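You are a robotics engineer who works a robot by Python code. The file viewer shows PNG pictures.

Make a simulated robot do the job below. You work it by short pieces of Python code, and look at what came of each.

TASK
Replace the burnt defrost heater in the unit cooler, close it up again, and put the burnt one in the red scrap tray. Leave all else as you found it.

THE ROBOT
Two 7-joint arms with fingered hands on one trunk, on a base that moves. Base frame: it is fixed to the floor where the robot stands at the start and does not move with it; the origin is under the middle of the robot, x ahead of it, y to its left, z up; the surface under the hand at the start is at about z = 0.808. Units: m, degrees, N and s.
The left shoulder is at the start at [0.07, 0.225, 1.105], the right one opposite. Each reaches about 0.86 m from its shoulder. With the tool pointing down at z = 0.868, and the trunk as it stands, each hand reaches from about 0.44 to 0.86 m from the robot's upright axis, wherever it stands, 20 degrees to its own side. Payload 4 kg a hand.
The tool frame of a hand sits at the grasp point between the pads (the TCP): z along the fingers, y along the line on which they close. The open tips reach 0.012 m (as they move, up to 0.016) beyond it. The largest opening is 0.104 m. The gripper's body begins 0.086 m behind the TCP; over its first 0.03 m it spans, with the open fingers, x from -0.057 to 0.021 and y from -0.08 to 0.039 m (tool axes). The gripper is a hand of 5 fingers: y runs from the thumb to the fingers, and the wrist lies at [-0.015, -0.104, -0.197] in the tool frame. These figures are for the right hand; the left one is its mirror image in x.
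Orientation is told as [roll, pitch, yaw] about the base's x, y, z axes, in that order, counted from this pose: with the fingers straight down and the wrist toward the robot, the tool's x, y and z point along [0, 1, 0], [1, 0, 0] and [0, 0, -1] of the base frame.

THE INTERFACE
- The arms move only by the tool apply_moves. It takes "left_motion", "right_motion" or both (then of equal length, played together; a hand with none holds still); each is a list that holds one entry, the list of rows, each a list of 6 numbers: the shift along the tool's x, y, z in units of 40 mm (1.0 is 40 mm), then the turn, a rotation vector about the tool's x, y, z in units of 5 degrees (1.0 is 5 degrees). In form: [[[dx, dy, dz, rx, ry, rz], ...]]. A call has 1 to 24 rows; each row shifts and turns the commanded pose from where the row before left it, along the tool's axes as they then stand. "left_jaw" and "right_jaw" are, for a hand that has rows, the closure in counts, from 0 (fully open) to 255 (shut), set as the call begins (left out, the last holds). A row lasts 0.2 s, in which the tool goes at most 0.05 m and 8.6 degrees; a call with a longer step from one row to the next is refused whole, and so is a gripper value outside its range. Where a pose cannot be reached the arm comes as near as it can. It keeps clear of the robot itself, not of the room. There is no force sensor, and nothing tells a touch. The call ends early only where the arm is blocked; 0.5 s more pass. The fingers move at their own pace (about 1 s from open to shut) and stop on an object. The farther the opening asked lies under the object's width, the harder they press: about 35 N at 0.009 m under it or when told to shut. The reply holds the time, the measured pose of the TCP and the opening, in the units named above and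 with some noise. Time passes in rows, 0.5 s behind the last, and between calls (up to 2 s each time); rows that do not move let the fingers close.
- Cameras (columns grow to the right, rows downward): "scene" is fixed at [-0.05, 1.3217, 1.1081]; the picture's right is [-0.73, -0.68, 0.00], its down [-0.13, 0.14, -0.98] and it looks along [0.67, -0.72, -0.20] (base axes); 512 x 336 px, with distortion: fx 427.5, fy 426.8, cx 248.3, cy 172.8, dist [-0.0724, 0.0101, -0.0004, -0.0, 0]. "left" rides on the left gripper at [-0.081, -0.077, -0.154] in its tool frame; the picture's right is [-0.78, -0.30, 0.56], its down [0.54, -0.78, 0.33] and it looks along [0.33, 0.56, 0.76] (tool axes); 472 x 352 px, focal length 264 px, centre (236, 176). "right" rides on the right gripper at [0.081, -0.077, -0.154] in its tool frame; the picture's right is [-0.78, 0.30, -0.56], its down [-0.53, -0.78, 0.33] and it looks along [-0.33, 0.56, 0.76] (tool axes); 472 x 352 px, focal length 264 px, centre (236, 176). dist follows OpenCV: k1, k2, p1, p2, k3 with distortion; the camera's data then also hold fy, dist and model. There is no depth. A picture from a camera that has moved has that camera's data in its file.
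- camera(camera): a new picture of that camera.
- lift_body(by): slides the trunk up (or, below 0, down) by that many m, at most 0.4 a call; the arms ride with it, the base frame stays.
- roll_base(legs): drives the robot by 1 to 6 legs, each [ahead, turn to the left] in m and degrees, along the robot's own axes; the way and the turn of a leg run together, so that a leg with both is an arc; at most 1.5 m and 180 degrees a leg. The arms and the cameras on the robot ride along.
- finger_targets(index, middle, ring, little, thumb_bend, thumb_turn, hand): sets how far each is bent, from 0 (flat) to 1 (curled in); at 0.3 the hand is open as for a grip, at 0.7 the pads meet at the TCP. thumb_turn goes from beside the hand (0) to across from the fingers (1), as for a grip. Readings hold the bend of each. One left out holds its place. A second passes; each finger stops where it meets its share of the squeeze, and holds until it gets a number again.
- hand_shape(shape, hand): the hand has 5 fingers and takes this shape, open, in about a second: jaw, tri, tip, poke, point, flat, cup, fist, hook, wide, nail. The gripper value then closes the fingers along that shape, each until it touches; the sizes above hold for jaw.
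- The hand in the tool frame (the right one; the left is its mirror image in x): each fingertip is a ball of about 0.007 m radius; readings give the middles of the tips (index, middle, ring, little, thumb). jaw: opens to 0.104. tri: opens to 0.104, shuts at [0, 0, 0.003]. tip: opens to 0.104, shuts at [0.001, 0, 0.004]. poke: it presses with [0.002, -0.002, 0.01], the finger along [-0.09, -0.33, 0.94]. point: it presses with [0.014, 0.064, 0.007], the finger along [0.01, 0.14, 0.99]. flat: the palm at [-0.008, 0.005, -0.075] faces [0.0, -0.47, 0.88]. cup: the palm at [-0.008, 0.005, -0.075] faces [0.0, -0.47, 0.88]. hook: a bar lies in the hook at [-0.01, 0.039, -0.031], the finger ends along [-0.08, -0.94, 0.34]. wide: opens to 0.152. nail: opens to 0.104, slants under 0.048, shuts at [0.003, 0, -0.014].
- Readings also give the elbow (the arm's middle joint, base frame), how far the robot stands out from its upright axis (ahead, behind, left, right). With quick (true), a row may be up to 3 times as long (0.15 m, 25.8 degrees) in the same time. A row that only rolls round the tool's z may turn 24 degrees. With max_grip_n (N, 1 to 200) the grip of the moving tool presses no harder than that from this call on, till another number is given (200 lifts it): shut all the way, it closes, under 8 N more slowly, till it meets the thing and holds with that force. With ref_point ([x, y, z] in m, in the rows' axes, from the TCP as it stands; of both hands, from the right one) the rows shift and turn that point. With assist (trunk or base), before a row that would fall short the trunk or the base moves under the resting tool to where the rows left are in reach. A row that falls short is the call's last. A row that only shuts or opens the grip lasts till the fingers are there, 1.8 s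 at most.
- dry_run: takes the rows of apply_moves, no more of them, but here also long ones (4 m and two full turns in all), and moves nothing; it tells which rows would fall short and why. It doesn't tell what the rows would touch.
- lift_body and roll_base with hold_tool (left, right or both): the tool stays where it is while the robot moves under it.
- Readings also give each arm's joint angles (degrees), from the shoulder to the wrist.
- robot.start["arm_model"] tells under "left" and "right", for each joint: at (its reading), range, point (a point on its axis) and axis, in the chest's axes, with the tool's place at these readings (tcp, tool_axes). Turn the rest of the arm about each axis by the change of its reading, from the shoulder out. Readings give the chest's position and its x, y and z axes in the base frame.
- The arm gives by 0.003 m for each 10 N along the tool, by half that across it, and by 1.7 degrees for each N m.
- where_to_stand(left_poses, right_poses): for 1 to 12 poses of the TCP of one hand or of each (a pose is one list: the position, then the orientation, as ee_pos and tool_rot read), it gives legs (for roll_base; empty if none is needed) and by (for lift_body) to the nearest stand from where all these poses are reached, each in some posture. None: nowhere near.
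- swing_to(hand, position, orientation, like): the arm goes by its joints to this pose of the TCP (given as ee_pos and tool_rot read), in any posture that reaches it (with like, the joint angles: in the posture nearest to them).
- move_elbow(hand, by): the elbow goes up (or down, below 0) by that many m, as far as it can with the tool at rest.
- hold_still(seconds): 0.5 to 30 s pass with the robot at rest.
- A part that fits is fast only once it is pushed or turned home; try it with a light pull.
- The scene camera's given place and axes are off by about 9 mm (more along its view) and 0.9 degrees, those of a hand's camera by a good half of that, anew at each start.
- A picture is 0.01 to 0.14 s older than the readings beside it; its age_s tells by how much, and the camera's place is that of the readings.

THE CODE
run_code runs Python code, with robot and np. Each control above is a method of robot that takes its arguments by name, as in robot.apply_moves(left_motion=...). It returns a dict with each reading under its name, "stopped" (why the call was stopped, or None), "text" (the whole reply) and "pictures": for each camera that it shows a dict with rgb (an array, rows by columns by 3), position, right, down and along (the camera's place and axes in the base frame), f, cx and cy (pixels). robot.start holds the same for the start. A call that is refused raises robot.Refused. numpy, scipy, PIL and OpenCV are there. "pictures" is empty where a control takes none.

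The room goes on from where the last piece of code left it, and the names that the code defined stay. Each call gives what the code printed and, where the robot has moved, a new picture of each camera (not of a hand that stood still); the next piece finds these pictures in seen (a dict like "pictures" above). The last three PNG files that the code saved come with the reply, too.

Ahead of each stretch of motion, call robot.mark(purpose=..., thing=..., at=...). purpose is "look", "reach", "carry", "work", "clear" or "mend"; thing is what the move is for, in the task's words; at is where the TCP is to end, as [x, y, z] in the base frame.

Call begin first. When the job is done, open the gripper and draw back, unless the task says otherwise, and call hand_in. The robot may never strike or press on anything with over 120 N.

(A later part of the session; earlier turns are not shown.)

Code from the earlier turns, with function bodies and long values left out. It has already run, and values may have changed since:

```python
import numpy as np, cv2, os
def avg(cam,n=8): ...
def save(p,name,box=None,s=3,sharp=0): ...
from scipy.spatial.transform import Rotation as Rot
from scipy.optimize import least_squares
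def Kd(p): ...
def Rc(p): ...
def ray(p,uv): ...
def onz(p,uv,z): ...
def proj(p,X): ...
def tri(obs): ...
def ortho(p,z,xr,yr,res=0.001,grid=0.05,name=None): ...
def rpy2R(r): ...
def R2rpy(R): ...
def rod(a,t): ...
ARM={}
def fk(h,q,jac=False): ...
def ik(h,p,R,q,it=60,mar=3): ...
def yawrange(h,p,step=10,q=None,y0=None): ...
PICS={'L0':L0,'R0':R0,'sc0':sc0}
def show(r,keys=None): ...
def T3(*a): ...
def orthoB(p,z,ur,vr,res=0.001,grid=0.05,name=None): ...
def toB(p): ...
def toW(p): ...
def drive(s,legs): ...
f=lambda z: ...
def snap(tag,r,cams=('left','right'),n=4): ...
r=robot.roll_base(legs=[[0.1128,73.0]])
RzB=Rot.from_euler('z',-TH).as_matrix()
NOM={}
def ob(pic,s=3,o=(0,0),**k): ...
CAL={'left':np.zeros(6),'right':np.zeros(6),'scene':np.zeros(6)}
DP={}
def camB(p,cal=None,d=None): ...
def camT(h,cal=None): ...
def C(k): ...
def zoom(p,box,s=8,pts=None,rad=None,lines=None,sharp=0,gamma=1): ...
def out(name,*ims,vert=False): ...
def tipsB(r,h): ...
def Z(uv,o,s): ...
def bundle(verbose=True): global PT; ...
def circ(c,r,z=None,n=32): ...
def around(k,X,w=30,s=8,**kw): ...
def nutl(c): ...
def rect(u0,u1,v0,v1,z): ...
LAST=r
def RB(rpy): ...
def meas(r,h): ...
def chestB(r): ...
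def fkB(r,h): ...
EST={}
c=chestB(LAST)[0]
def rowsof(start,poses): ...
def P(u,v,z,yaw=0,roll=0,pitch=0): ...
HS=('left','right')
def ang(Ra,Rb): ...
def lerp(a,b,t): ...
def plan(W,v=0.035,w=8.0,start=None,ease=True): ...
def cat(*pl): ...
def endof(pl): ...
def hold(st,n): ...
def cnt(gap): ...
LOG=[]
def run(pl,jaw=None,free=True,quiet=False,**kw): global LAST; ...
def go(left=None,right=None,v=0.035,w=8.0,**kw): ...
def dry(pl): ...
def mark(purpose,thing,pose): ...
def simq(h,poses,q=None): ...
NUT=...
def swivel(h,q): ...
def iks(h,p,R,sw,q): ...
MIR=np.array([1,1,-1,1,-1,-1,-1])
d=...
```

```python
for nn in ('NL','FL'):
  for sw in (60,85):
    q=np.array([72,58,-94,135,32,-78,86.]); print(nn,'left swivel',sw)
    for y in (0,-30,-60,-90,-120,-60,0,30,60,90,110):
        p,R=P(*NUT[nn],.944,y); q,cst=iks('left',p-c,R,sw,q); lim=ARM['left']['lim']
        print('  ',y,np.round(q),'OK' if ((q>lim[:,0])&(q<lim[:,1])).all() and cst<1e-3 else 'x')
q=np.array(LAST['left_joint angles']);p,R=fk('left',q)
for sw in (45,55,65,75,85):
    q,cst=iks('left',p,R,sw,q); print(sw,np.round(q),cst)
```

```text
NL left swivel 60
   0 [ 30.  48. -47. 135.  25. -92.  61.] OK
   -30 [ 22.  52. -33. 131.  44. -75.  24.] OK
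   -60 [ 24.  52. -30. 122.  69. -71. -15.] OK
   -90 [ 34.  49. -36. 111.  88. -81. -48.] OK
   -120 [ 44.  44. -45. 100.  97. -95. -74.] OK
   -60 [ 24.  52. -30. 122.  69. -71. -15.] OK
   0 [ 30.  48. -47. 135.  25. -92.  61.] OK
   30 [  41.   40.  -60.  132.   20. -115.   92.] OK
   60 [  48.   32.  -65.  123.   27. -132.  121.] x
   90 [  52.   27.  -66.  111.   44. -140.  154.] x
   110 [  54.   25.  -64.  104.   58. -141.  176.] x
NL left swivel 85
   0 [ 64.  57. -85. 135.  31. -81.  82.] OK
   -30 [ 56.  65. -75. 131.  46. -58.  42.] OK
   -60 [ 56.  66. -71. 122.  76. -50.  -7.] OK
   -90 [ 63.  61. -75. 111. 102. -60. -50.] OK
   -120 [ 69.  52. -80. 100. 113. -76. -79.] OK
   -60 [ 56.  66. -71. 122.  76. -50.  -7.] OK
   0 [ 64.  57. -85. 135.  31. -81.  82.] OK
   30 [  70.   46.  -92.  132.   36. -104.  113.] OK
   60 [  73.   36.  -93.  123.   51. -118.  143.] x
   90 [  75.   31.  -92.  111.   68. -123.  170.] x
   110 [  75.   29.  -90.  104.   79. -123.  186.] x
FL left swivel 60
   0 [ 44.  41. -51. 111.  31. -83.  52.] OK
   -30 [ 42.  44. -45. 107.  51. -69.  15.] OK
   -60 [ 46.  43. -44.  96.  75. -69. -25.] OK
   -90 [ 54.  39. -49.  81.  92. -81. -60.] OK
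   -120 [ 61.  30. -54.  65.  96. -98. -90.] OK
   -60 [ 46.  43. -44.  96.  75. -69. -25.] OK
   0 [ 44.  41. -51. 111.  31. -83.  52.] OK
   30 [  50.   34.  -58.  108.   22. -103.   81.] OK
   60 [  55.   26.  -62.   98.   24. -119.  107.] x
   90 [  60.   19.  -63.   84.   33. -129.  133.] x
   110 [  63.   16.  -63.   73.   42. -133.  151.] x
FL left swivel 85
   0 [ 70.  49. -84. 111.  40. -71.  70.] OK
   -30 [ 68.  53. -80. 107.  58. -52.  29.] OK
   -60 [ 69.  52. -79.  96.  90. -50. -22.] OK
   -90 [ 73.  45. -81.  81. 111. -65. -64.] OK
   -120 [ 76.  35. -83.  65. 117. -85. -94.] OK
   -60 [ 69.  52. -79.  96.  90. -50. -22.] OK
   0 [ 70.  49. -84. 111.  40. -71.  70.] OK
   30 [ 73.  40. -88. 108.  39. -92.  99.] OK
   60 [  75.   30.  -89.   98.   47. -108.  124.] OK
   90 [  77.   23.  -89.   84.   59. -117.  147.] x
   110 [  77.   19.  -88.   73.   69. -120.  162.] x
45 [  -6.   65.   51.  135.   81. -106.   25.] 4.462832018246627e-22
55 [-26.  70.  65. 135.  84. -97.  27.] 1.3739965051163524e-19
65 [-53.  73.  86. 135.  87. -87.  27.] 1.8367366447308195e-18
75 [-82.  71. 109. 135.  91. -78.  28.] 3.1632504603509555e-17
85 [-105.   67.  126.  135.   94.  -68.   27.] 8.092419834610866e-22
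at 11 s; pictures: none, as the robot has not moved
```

```python
Y0,Y1=-150,30
def two(W): return W
appr=plan({'left':[P(.37,.55,1.08,-75),P(*NUT['NL'],.985,Y0)],'right':[P(.43,.17,1.09,-75),P(*NUT['NR'],.985,Y0)]},v=0.03,w=8.3)
print(len(appr['left']))
test=cat(appr,{h:[P(*NUT[n],.944,y) for y in (-150,-120,-90,-60,-30,0,30,0,-30,-60,-90,-120,-150)] for h,n in (('left','NL'),('right','NR'))})
dry(test)
print(np.round(simq('left',appr['left']))[::2])
d=robot.dry_run(left_motion=[rowsof(EST['left'],appr['left'])],right_motion=[rowsof(EST['right'],appr['right'])]); print(d['text'])
```

```text
20
every row is in reach
[[  -8.   66.   50.  135.   82. -102.   23.    0.]
 [ -13.   70.   46.  133.   88.  -91.   12.    0.]
 [ -13.   76.   38.  130.   95.  -80.   -1.    0.]
 [ -12.   88.   24.  126.  106.  -66.  -17.    0.]
 [ -24.  106.   23.  121.  126.  -51.  -41.    0.]
 [ -40.  114.   34.  115.  136.  -52.  -61.    0.]
 [ -51.  120.   41.  110.  142.  -57.  -77.    0.]
 [ -59.  127.   45.  105.  145.  -62.  -91.    0.]
 [ -63.  136.   45.  100.  147.  -67. -105.    0.]
 [ -63.  144.   41.   97.  150.  -69. -119.   10.]]
every row is in reach
left fingertips at the last pose, as now bent (base frame): [[0.24, 0.502, 0.983], [0.25, 0.488, 0.982], [0.261, 0.475, 0.986], [0.273, 0.465, 1.005], [0.332, 0.574, 0.984]]
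right fingertips at the last pose, as now bent (base frame): [[0.317, 0.143, 0.981], [0.305, 0.155, 0.98], [0.294, 0.168, 0.984], [0.286, 0.181, 1.003], [0.402, 0.224, 0.982]]
at 11 s; pictures: scene
```

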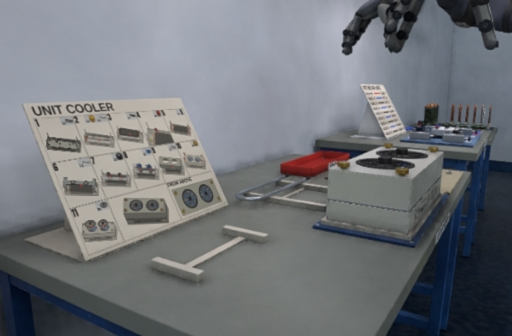

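```python
mark('reach','near right thumb nut',P(*NUT['NR'],1.0))
go(right=[P(.43,.17,1.09,-75),P(*NUT['NR'],1.0,Y0)],v=0.03,w=8.3,jaw=cnt(0.05))
tl_=P(*NUT['NL'],1.01,Y0)
ql,cst=iks('left',tl_[0]-c,tl_[1],70,np.array([60,45,-65,95,105,-90,-100.])); print(ql,cst)
def swing(h,pose,like=None):
    global LAST
    a=dict(hand=h,position=[float(x) for x in toW(pose[0])],orientation=[float(x) for x in R2rpy(RzB.T@pose[1])])
    if like is not None: a['like']=[float(x) for x in like]
    r=robot.swing_to(**a); LAST=r; m=meas(r,h); print(h,m[0],R2rpy(m[1]),r['stopped'],r[h+'_joint angles'])
    EST[h]=pose if np.linalg.norm(m[0]-pose[0])<.003 else m
    return r
mark('reach','near left thumb nut',tl_)
r=swing('left',tl_,ql); show(r)
print(r['right_fingertips'])
snap(4,r)
out('a.png',zoom(C('L4'),(0,0,472,352),3,pts=[PT[n] for n in ('nNL','nFL','cNL','cFL','uNL','uFL','hubL')]))
out('b.png',zoom(C('R4'),(0,0,472,352),3,pts=[PT[n] for n in ('nNR','nFR','cNR','cFR','p1','p2','hubR')]))
```

```text
r [0.3847 0.1153 0.9981] [   0.1   -0.2 -150.1] err mm [-0.   1.3 -1.9] [-0.2  0.1 -0.1] gap 0.0499 bend [0.51, 0.51, 0.5, 0.51, 0.51]
[  66.4883   41.2726  -63.0003   94.5563  111.0064 -107.015   -92.8493] 4.114608282349363e-28
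left [0.385  0.4711 1.0105] [   0.2   -0.1 -150. ] None [70.5, 42.3, -68.7, 94.4, 113.7, -104.0, -94.2]
stopped: None t 19.5
left [0.289  0.5354 1.0105] [0.2, -0.1, -139.1] gap 0.1035 bend [0.3, 0.3, 0.3, 0.3, 0.3, 0.97] q [70.5, 42.3, -68.7, 94.4, 113.7, -104.0, -94.2]
right [0.3559 0.1863 0.9985] [0.1, -0.2, -139.0] gap 0.0499 bend [0.51, 0.51, 0.5, 0.51, 0.51, 1.0] q [108.0, 24.9, -123.7, 94.6, -55.8, 96.5, 28.0]
base [-0.102, 0.2807, 11.2] chest [-0.1043, 0.2771, 1.242]
[[0.0058, 0.0313, 0.0034], [-0.0112, 0.0321, 0.0031], [-0.0278, 0.0338, 0.0001], [-0.043, 0.0344, -0.0114], [0.0003, -0.0327, 0.0031]]
at 19 s; pictures: scene, right, left, a.png, b.png
```

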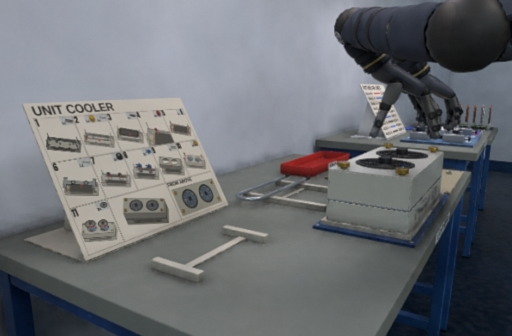

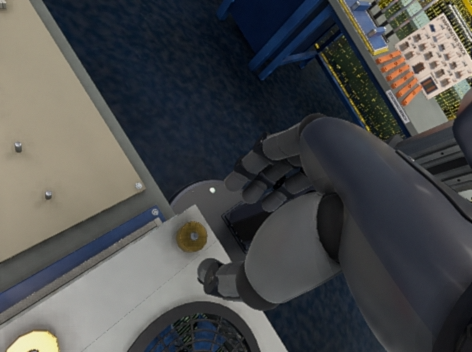

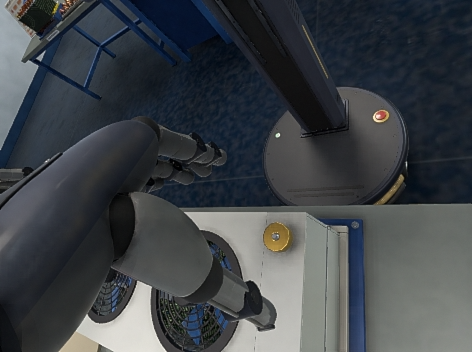

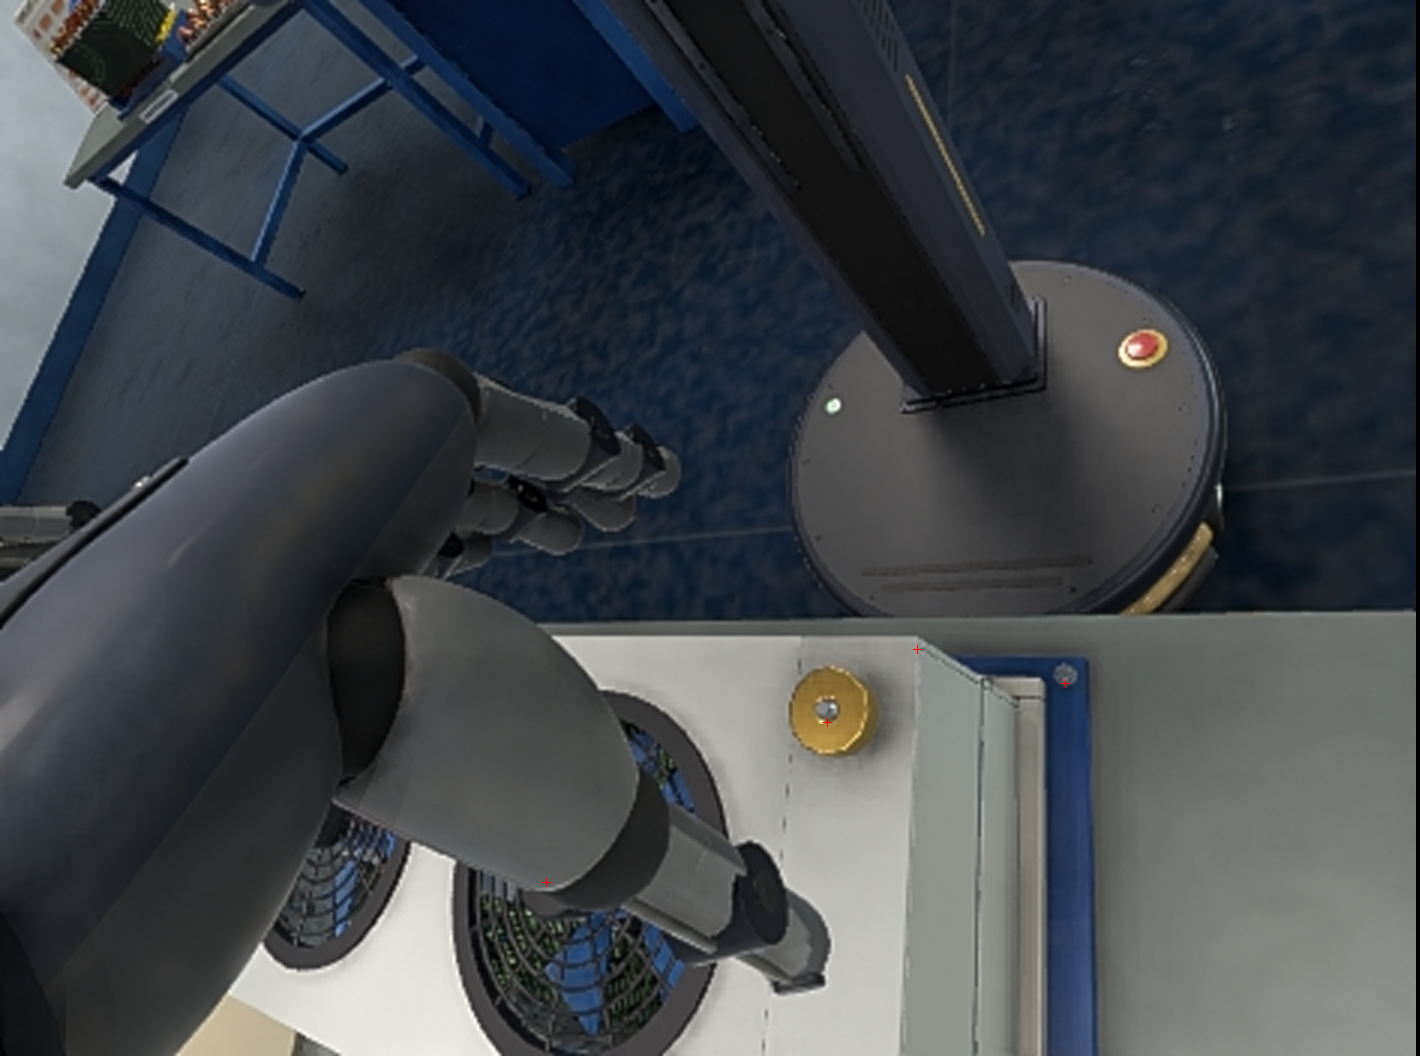

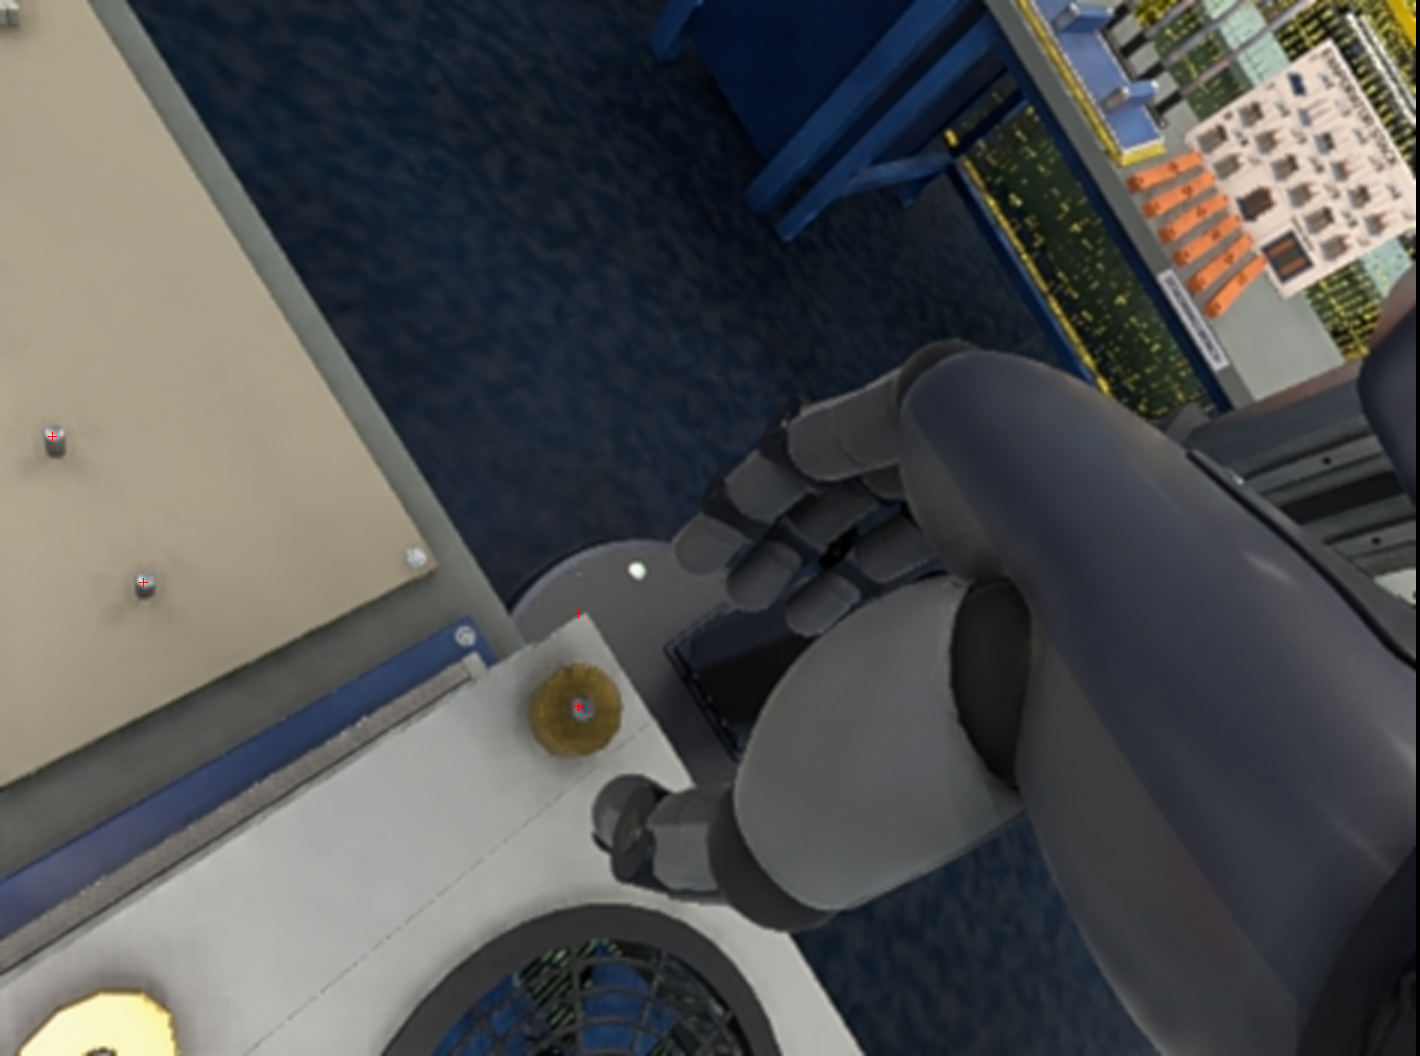

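```python
ob('L4',nNL=(827,709),cNL=(918,636),uNL=(1066,675))
ob('R4',nNR=(582,709),cNR=(585,612),p1=(146,580),p2=(55,434),bsNL=(415,557),uNR=(465,635))
ob('L2',bsNL=(1015,607),uNR=(1031,672))
bundle(['nNL','nNR','nFL','nFR','cNL','cNR','cFL','cFR','hubL','hubR','bsNL','uNL','uNR','p1'])
for k in DP: print(k,np.round(DP[k][:3]*1000,1),np.round(np.degrees(DP[k][3:]),2))
for h in HS: print(h,meas(LAST,h)[0],fkB(LAST,h)[0],EST[h][0])
```

```text
left [3.  2.1 5.1] [ 0.07 -0.17 -0.21] sd [0.6 0.6 0.7] [0.11 0.11 0.08]
right [4.8 4.1 8. ] [-0.06 -0.18  0.1 ] sd [0.6 0.6 0.8] [0.13 0.12 0.09]
scene [-5.1 10.7 -3.5] [0.51 0.53 0.62] sd [2.2 2.4 2.9] [0.14 0.11 0.14]
cost 41.42539215650162 144
bsNL [0.3476 0.0342 0.8067] [0.7 0.8 1.8]
cFL [0.5275 0.4922 0.9268] [0.7 0.6 1.1]
cFR [0.5282 0.0932 0.9277] [0.9 0.8 1.2]
cNL [0.3582 0.4922 0.9282] [0.6 0.6 1. ]
cNR [0.3599 0.0928 0.927 ] [0.6 0.6 0.9]
hubL [0.4428 0.3723 0.9436] [0.5 0.5 0.9]
hubR [0.4434 0.2127 0.943 ] [0.6 0.6 1.1]
nFL [0.5029 0.4709 0.9412] [0.6 0.5 1. ]
nFR [0.5041 0.1145 0.9411] [0.7 0.7 1. ]
nNL [0.3833 0.4711 0.9422] [0.5 0.5 0.8]
nNR [0.3847 0.1151 0.9405] [0.5 0.6 0.9]
p1 [0.4393 0.0016 0.816 ] [0.5 0.6 1.9]
uNL [0.3464 0.5099 0.8084] [0.6 0.7 1.3]
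uNR [0.3472 0.0752 0.8069] [0.7 0.7 1.8]
hand dev [[-0.1, 0.1, -0.1], [-0.1, 0.1, -0.1], [-0.7, -0.4, -0.1], [0.1, -0.8, 0.2]] KN [[-0.1, -0.3], [-0.6, 0.3], [-0.2, 0.1], [-0.6, -0.0]]
L0 [ 0.4  0.1 -0.2] [0.01 0.04 0.05]
L1 [-0.1  0.2  0.1] [0.03 0.01 0.02]
L2 [-0.1  0.3 -0. ] [-0.02 -0.   -0.02]
L3 [-0.2 -0.2  0.3] [-0.04 -0.04 -0.01]
R0 [-0.   0.1  0.6] [ 0.03 -0.04  0.  ]
R1 [-0.1 -0.2 -0.4] [-0.03  0.03 -0.02]
R2 [-0.1  0.1 -0.1] [ 0.02  0.03 -0.01]
R3 [ 0.2  0.2 -0. ] [ 0.02 -0.02  0.04]
sc0 [-0. -0.  0.] [-0.  0. -0.]
L4 [ 1.3 -0.1 -0.2] [-0.01 -0.05  0.03]
R4 [-0.1 -0.2 -0.2] [0.   0.01 0.02]
left [0.385  0.4711 1.0105] [0.3837 0.4705 1.0086] [0.3845 0.4707 1.01  ]
right [0.3847 0.1156 0.9985] [0.3842 0.1154 0.9976] [0.3847 0.1143 0.9995]
at 19 s; pictures: none, as the robot has not moved
```

```python
def toolcam(k,pose=None):
    p=PICS[k]; h=p['cam']; t=camT(h); pp,R=pose if pose is not None else p['est']
    q=dict(p); q.update(position=pp+R@t['position'],right=R@t['right'],down=R@t['down'],along=R@t['along']); return q
def pictool(p):
    h=p['cam']; R=RzB@Rc(p).T@NOM[h][1]; return RzB@p['position']-R@np.array([0.081*(1 if h=='right' else -1),-0.077,-0.154]),R
for k,h,uv in (('L4','left',(827,709)),('R4','right',(582,709))):
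    print('pic tool',pictool(PICS[k])[0],'nut by EST',onz(toolcam(k,EST[h]),Z(uv,(0,0),3),0.9413))
print([np.round(pictool(PICS[k])[0]-meas(PICS[k]['r'],PICS[k]['cam'])[0],4) for k in ('L0','L2','L3','L4','R0','R2','R3','R4')])
```

```text
pic tool [0.3831 0.4708 1.009 ] nut by EST [0.3833 0.4706 0.9413]
pic tool [0.3871 0.114  0.999 ] nut by EST [0.3823 0.1155 0.9413]
[array([-0.0021, -0.0013,  0.0007]), array([0.0002, 0.0003, 0.0004]), array([-0.0007, -0.0001, -0.    ]), array([-0.0019, -0.0003, -0.0015]), array([ 0.0002, -0.0003, -0.0008]), array([ 0.0002, -0.0012,  0.0004]), array([ 0.0009,  0.0009, -0.0009]), array([ 0.0024, -0.0017,  0.0005])]
at 19 s; pictures: none, as the robot has not moved
```

```python
def fuse(k,est=None):
    p=PICS[k]; h=p['cam']; L=[pictool(p)]
    if 'r' in p: L+=[meas(p['r'],h),fkB(p['r'],h)]
    if est is not None: L+=[est]
    p['est']=(np.mean([x[0] for x in L],0),Rot.from_matrix(np.array([x[1] for x in L])).mean().as_matrix())
NOM['left']=(np.array([-0.081,-0.077,-0.154]),NOM['left'][1]);NOM['right']=(np.array([0.081,-0.077,-0.154]),NOM['right'][1])
for h,k,pos,rot,q,ch in (('left','L1',[0.3468,0.4055,1.1553],[-0.2,0,-0.2],[-3.3,64.2,49.0,135.0,79.9,-107.5,25.1],0),('right','R1',[0.5562,0.0259,1.1813],[.1,-.1,0],[100.5,14.0,-79.1,93.5,-115.5,95.1,-104.1],0)):
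    PICS[k]['r']={h+'_ee_pos':pos,h+'_tool_rot':rot,h+'_joint angles':q,'chest position':[0.0013,-0.0001,1.2445],'chest axes':[[1,0,-.0004],[0,1,-.0003],[.0004,.0003,1]]}
for k in PICS:
    if k[0]!='s': fuse(k,EST[PICS[k]['cam']] if k[1]=='4' else None)
def camB(p,cal=None,d=None):
    h=p['cam']; cal=CAL[h] if cal is None else cal
    if h=='scene': R=Rc(p)@RzB.T; pos=RzB@p['position']
    else: pp,Rt=p['est']; pos=pp+Rt@NOM[h][0]; R=NOM[h][1]@Rt.T
    pos=pos+R.T@cal[:3]; R=Rot.from_rotvec(cal[3:]).as_matrix()@R
    if d is not None: pos=pos+d[:3]; R=R@Rot.from_rotvec(d[3:]).as_matrix().T
    q=dict(p); q.update(position=pos,right=R[0],down=R[1],along=R[2]); return q
def snap(tag,r=None,cams=('left','right'),n=3,free=True):
    r=r or LAST
    for c_ in cams:
        k=('sc' if c_=='scene' else c_[0].upper())+str(tag); p=avg(c_,n); p['r']=r; p['cam']=c_; PICS[k]=p; DP.pop(k,None)
        if c_!='scene': fuse(k,EST[c_] if free else None)
bundle(['nNL','nNR','nFL','nFR','cNL','cNR','cFL','cFR','hubL','hubR','bsNL','uNL','uNR','p1'])
for k in DP: print(k,np.round(DP[k][:3]*1000,1),np.round(np.degrees(DP[k][3:]),2))
for h,k in zip(HS,('L4','R4')): print(h,PICS[k]['est'][0],EST[h][0])
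```

```text
left [3.6 2.3 4.5] [ 0.1  -0.13 -0.2 ] sd [0.6 0.6 0.7] [0.11 0.11 0.08]
right [4.9 3.3 8.5] [-0.02 -0.04  0.09] sd [0.6 0.6 0.8] [0.13 0.12 0.09]
scene [-6.2 11.1 -4.9] [0.47 0.5  0.59] sd [2.2 2.4 2.9] [0.14 0.11 0.14]
cost 37.92494750970181 144
bsNL [0.3475 0.0347 0.8067] [0.7 0.8 1.8]
cFL [0.5277 0.4927 0.927 ] [0.7 0.6 1.1]
cFR [0.528  0.0938 0.928 ] [0.9 0.8 1.2]
cNL [0.3583 0.4925 0.928 ] [0.5 0.6 1. ]
cNR [0.3596 0.0931 0.9273] [0.6 0.6 1. ]
hubL [0.4429 0.3725 0.9436] [0.5 0.5 0.9]
hubR [0.4433 0.2131 0.9432] [0.6 0.6 1.1]
nFL [0.5031 0.4713 0.9413] [0.6 0.5 1. ]
nFR [0.504  0.1149 0.9414] [0.7 0.7 1. ]
nNL [0.3834 0.4713 0.9421] [0.5 0.5 0.8]
nNR [0.3842 0.1153 0.9409] [0.5 0.5 0.9]
p1 [0.4391 0.0024 0.8162] [0.6 0.6 1.9]
uNL [0.3466 0.5101 0.808 ] [0.6 0.7 1.3]
uNR [0.3471 0.0756 0.807 ] [0.7 0.7 1.8]
hand dev [[-0.0, 0.0, -0.1], [-0.0, 0.0, -0.0], [-0.6, -0.4, 0.0], [0.1, -0.9, 0.2]] KN [[-0.2, -0.2], [-0.6, 0.3], [-0.2, 0.2], [-0.5, 0.1]]
L0 [ 0.1  0.1 -0.1] [0.02 0.02 0.03]
L1 [ 0.3  0.2 -0.1] [0.02 0.01 0.02]
L2 [-0.1  0.2  0. ] [-0.01 -0.   -0.01]
L3 [-0.  -0.   0.2] [-0.03 -0.04  0.01]
R0 [-0.5  0.1  0.5] [ 0.03  0.03 -0.  ]
R1 [ 0.1 -0.2 -0.3] [-0.03  0.01 -0.02]
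R2 [-0.1  0.1 -0.1] [ 0.02  0.03 -0.01]
R3 [0.3 0.  0. ] [-0.   -0.06  0.04]
sc0 [-0. -0.  0.] [-0.  0. -0.]
L4 [ 0.3 -0.1 -0.1] [-0.01 -0.01  0.02]
R4 [ 0.6 -0.1 -0.3] [-0.01 -0.05  0.02]
left [0.3841 0.4708 1.0095] [0.3845 0.4707 1.01  ]
right [0.3852 0.1148 0.9987] [0.3847 0.1143 0.9995]
at 19 s; pictures: none, as the robot has not moved
```

```python
NUT={'NL':np.array([.3833,.4714]),'FL':np.array([.5032,.4715]),'NR':np.array([.3841,.1150]),'FR':np.array([.5040,.1151])}
for h,k in zip(HS,('L4','R4')): EST[h]=PICS[k]['est']
ZN=0.9405
mark('reach','near thumb nuts',P(*NUT['NR'],ZN))
go(left=[P(*NUT['NL'],.965,Y0),P(*NUT['NL'],ZN,Y0)],right=[P(*NUT['NR'],.965,Y0),P(*NUT['NR'],ZN,Y0)],v=[.015,.008],jaw=cnt(0.046))
snap(5)
def grip(jaw,N=None,hands=HS,n=2,**kw):
    a={} if N is None else {'max_grip_n':N}
    return run(hold({h:EST[h] for h in hands},n),jaw=jaw,free=False,**a,**kw)
r=grip(255,20,n=1); print(r['t'],r['left_fingertips'],r['right_fingertips'])
snap(6,free=False)
nl=np.r_[NUT['NL'],.94];nr=np.r_[NUT['NR'],.94]
out('a.png',around('L5',nl,45,7,lines=[circ(nl,.013)]),around('R5',nr,45,7,lines=[circ(nr,.013)]))
out('b.png',around('L6',nl,45,7),around('R6',nr,45,7))
```

```text
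l [0.3849 0.4703 0.9401] [   0.1   -0.1 -149.9] err mm [ 1.6 -1.1 -0.4] [-0.1  0.   0.1] gap 0.0457 bend [0.53, 0.52, 0.52, 0.52, 0.53]
r [0.3849 0.1163 0.9405] [   0.1    0.2 -150.2] err mm [ 0.8  1.3 -0. ] [ 0.  -0.2 -0.2] gap 0.0457 bend [0.53, 0.52, 0.52, 0.52, 0.52]
l [0.3849 0.4698 0.9406] [   0.2   -0.1 -149.9] err mm [ 1.2 -1.3  0.2] [-0.2 -0.   0.1] gap 0.0117 bend [0.63, 0.67, 0.7, 0.67, 0.65]
r [0.3842 0.1157 0.9419] [   0.     0.4 -150. ] err mm [-0.1  0.4  1.4] [ 0.2 -0.3  0.1] gap 0.0113 bend [0.62, 0.67, 0.7, 0.68, 0.66]
23.0 [[-0.0058, 0.0159, 0.0042], [0.011, 0.0113, 0.0035], [0.0271, 0.008, 0.0001], [0.0428, 0.0124, -0.0112], [0.0001, -0.0152, 0.0033]] [[0.0058, 0.0161, 0.0039], [-0.0114, 0.011, 0.0049], [-0.0276, 0.0052, 0.0004], [-0.0436, 0.0117, -0.0128], [0.0002, -0.0138, 0.0045]]
at 23 s; pictures: scene, right, left, a.png, b.png
```

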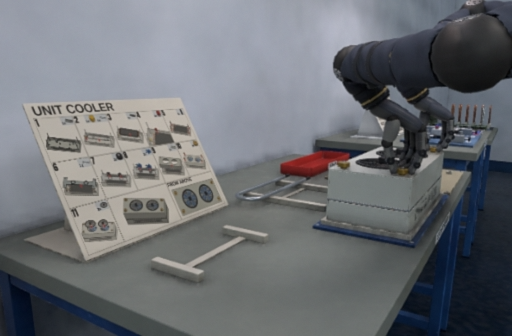

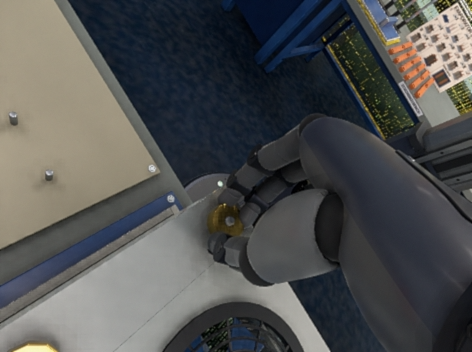

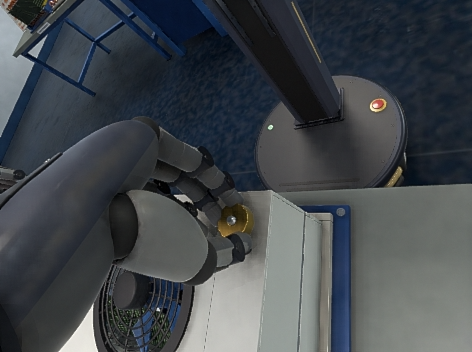

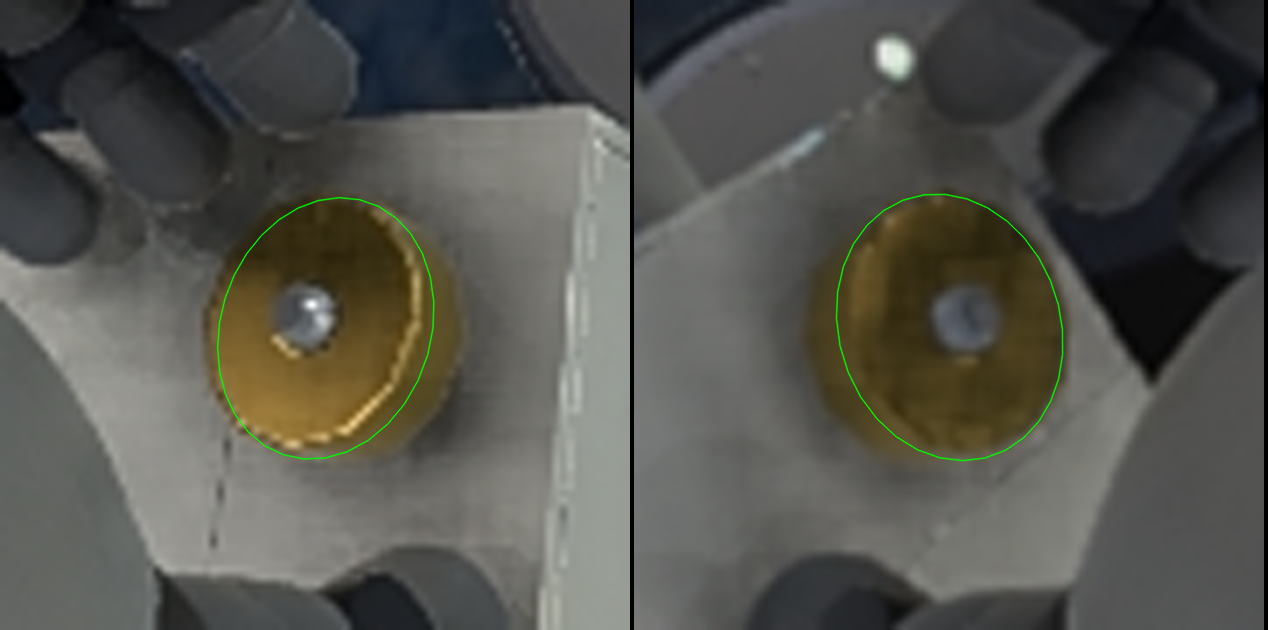

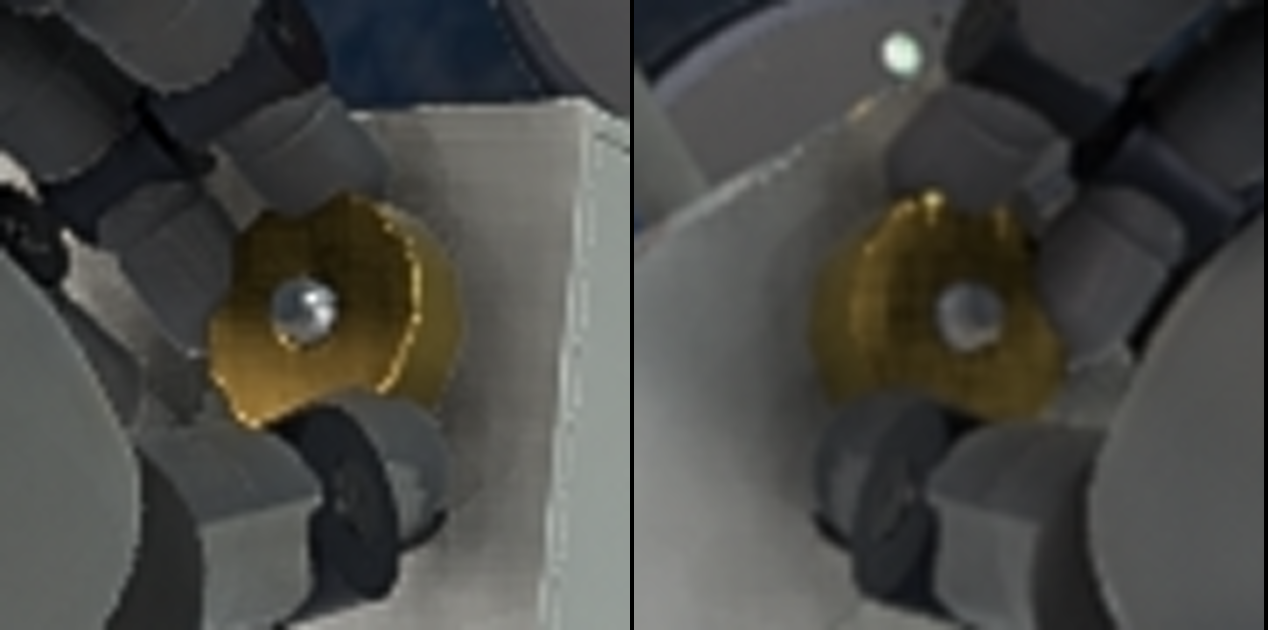

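```python
snap(6,cams=('scene',),n=6)
def tipsE(k): 
    p=PICS[k]; pp,R=p['est']; return np.array([pp+R@t for t in np.array(p['r'][p['cam']+'_fingertips'])])
print(tipsE('L6'),tipsE('R6'))
out('a.png',around('L6',nl,32,10,pts=tipsE('L6'),rad=.007,gamma=.7),around('R6',nr,32,10,pts=tipsE('R6'),rad=.007,gamma=.7))
out('b.png',around('sc6',nl,22,15,gamma=.6),around('sc6',nl,22,15,pts=tipsE('L6'),rad=.007,gamma=.6))
```

```text
[[0.3678 0.4671 0.937 ]
 [0.3802 0.4548 0.9378]
 [0.3911 0.4426 0.9412]
 [0.3952 0.4268 0.9525]
 [0.3977 0.4776 0.9379]] [[0.3739 0.1023 0.9377]
 [0.3698 0.1197 0.9367]
 [0.3667 0.1367 0.9413]
 [0.353  0.1472 0.9544]
 [0.397  0.1221 0.9373]]
at 23 s; pictures: a.png, b.png
```

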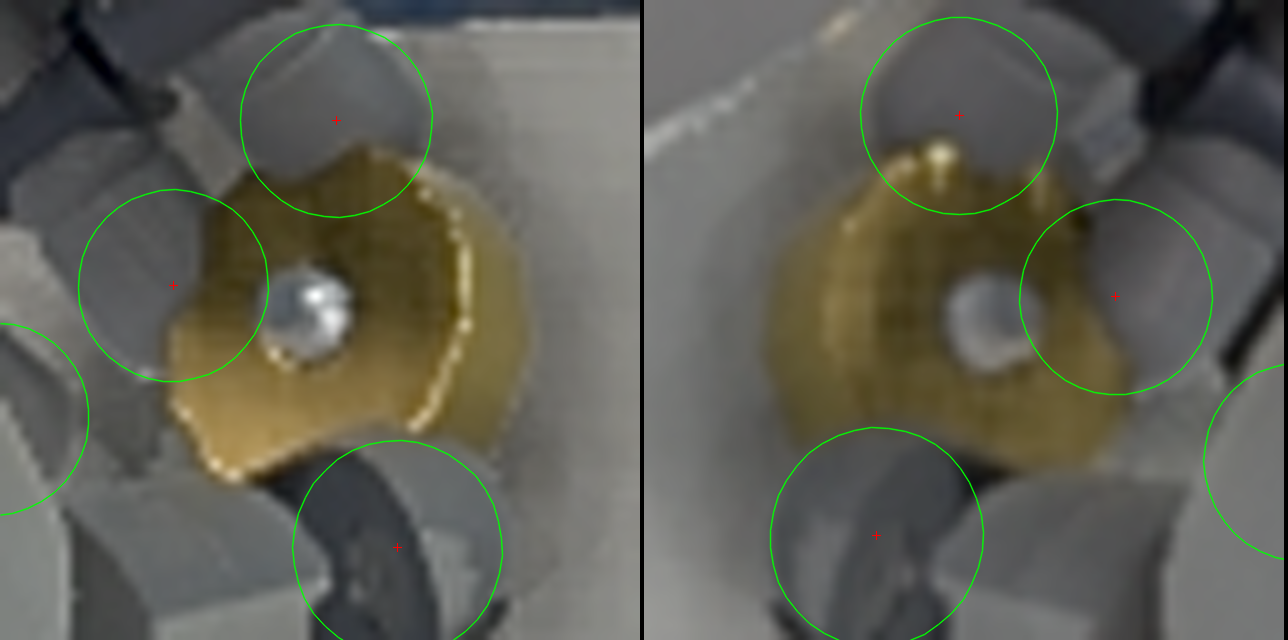

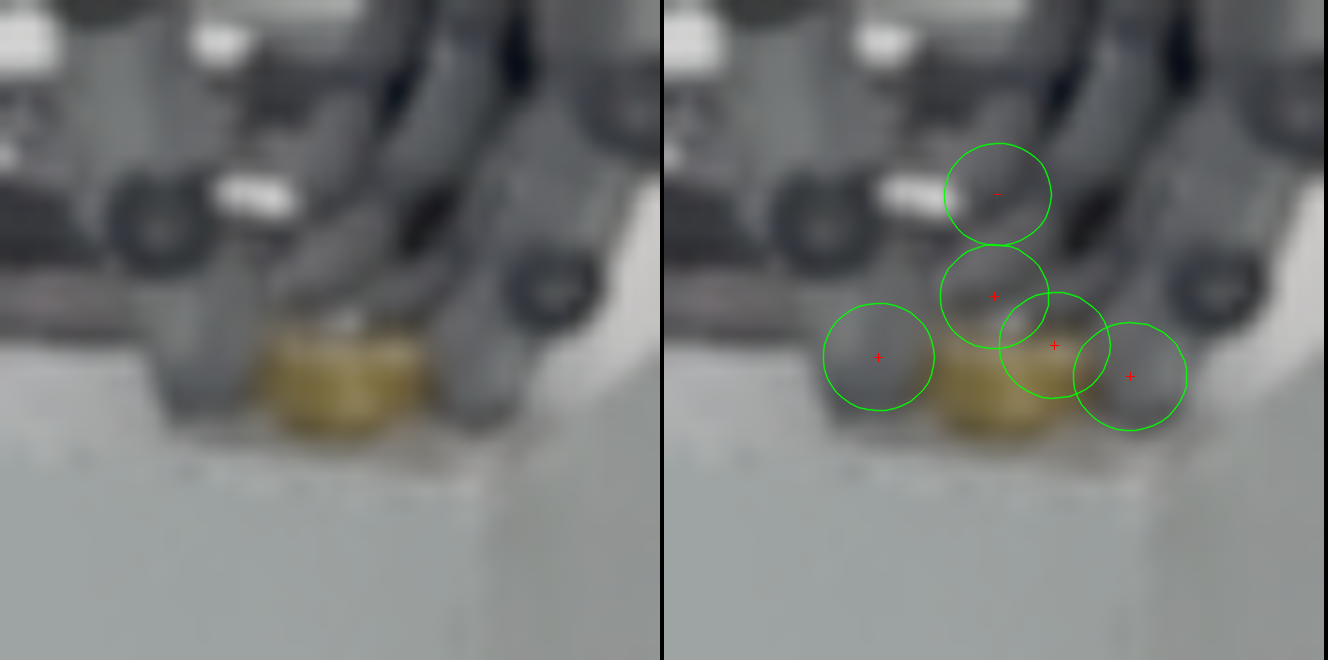

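```python
def rollpl(deg,step=16,hands=HS,start=None):
    start=start or EST; degs=deg if isinstance(deg,dict) else {h:deg for h in hands}
    T=max(abs(d) for d in degs.values())/step; N=int(np.ceil(T+1-1e-6)); st=np.ones(N); st[0]=st[-1]=.5; s=np.cumsum(st)/st.sum()
    return {h:[(start[h][0].copy(),start[h][1]@Rot.from_rotvec([0,0,-np.radians(degs[h]*x)]).as_matrix()) for x in s] for h in degs}
mark('work','near thumb nuts: unscrew',P(*NUT['NR'],ZN))
r=run(rollpl(180,15),free=False); show(r)
snap(7,cams=('left','right','scene'),free=False)
out('a.png',around('L7',nl,40,8,gamma=.8),around('R7',nr,40,8,gamma=.8))
out('b.png',around('sc6',nl,22,15,gamma=.6),around('sc7',nl,22,15,gamma=.6))
```

```text
l [0.383  0.4726 0.942 ] [ 0.1 -0.2 30. ] err mm [-0.7  1.5  1.6] [ 0.2 -0.1 -0. ] gap 0.0032 bend [0.67, 0.7, 0.71, 0.7, 0.73]
r [0.3827 0.1152 0.9415] [-0.1 -0.4 30.3] err mm [-1.6 -0.1  1. ] [ 0.1 -0.3  0.3] gap 0.0076 bend [0.66, 0.7, 0.7, 0.71, 0.66]
stopped: None t 26.4
left [0.2867 0.5365 0.942 ] [0.1, -0.2, 40.9] gap 0.0032 bend [0.67, 0.7, 0.71, 0.7, 0.73, 1.0] q [45.3, 41.9, -64.6, 131.9, 22.3, -113.2, 95.2]
right [0.354  0.1855 0.9415] [-0.1, -0.4, 41.2] gap 0.0076 bend [0.66, 0.7, 0.7, 0.71, 0.66, 0.98] q [97.7, 62.5, -122.3, 131.9, -139.5, 44.5, -119.2]
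base [-0.102, 0.2807, 11.2] chest [-0.1056, 0.2767, 1.2423]
at 26 s; pictures: scene, right, left, a.png, b.png
```

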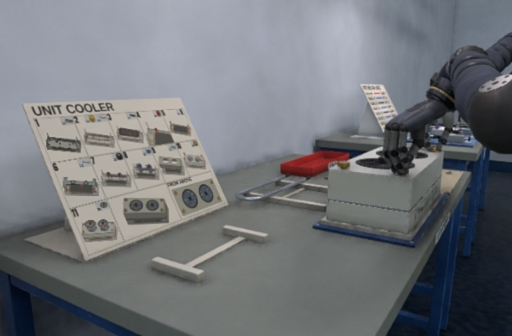

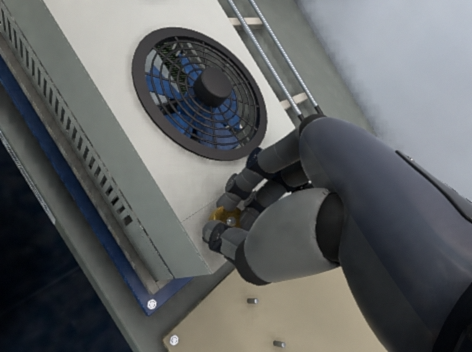

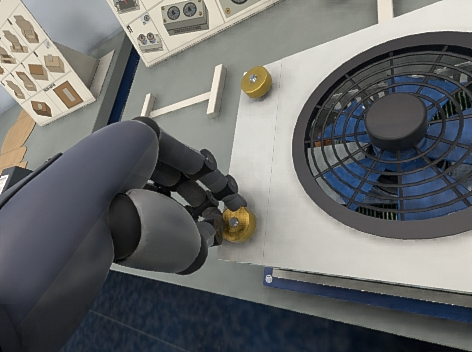

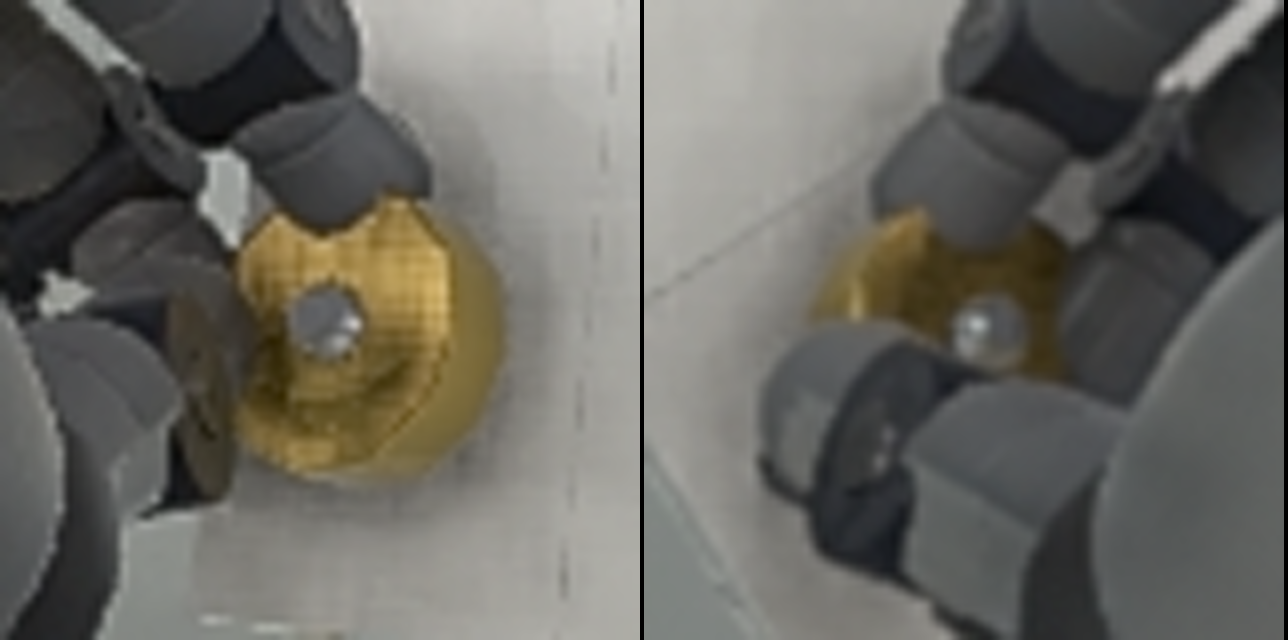

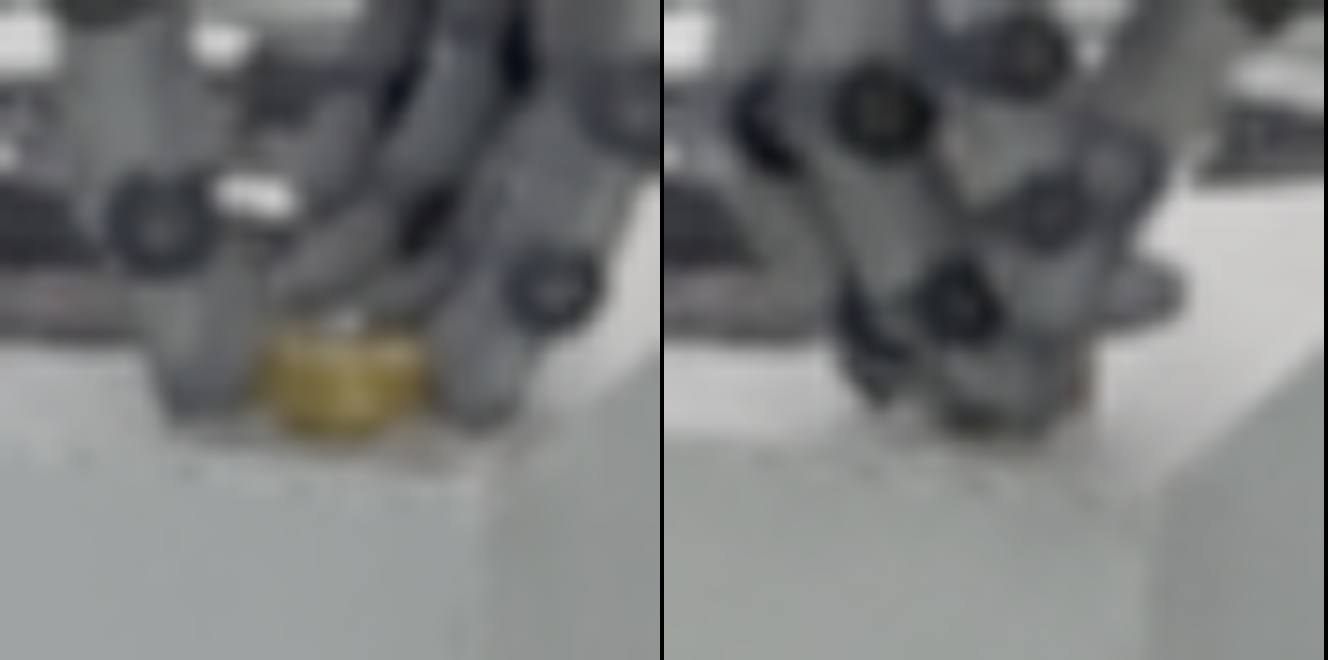

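```python
print(r['left_fingertips'],r['right_fingertips'])
r=grip(cnt(0.046),n=1)
snap(8)
r=run(rollpl(-180,22)); 
snap(9,cams=('left','right','scene'))
out('a.png',around('L5',nl,24,13),around('L9',nl,24,13))
out('b.png',around('R5',nr,24,13),around('R9',nr,24,13))
out('c.png',around('L8',nl,24,13),around('R8',nr,24,13))
```

```text
[[-0.0068, 0.0111, 0.0039], [0.0116, 0.0064, 0.0029], [0.0273, 0.0044, -0.0003], [0.0434, 0.007, -0.0127], [0.0127, 0.0031, -0.003]] [[0.0061, 0.0124, 0.0029], [-0.0118, 0.0076, 0.0037], [-0.0276, 0.0052, 0.0004], [-0.0418, 0.0067, -0.012], [0.0068, -0.0106, 0.0017]]
l [0.384  0.4712 0.9405] [ 0.1 -0.1 29.9] err mm [0.3 0.1 0.1] [ 0.2 -0.  -0.1] gap 0.047 bend [0.52, 0.52, 0.52, 0.52, 0.5]
r [0.3846 0.1143 0.9414] [ 0.1 -0.3 30.1] err mm [ 0.3 -1.   0.9] [ 0.2 -0.2  0.2] gap 0.0468 bend [0.52, 0.52, 0.52, 0.52, 0.5]
l [0.383  0.4707 0.9411] [   0.1    0.  -150.1] err mm [-0.7 -0.5  0.7] [-0.1 -0.1 -0.1] gap 0.047 bend [0.52, 0.52, 0.52, 0.52, 0.51]
r [0.3843 0.1149 0.9421] [  -0.2    0.1 -150.3] err mm [-0.  -0.4  1.6] [ 0.2  0.1 -0.2] gap 0.0475 bend [0.52, 0.53, 0.52, 0.52, 0.5]
at 30 s; pictures: scene, right, left, a.png, b.png, c.png
```

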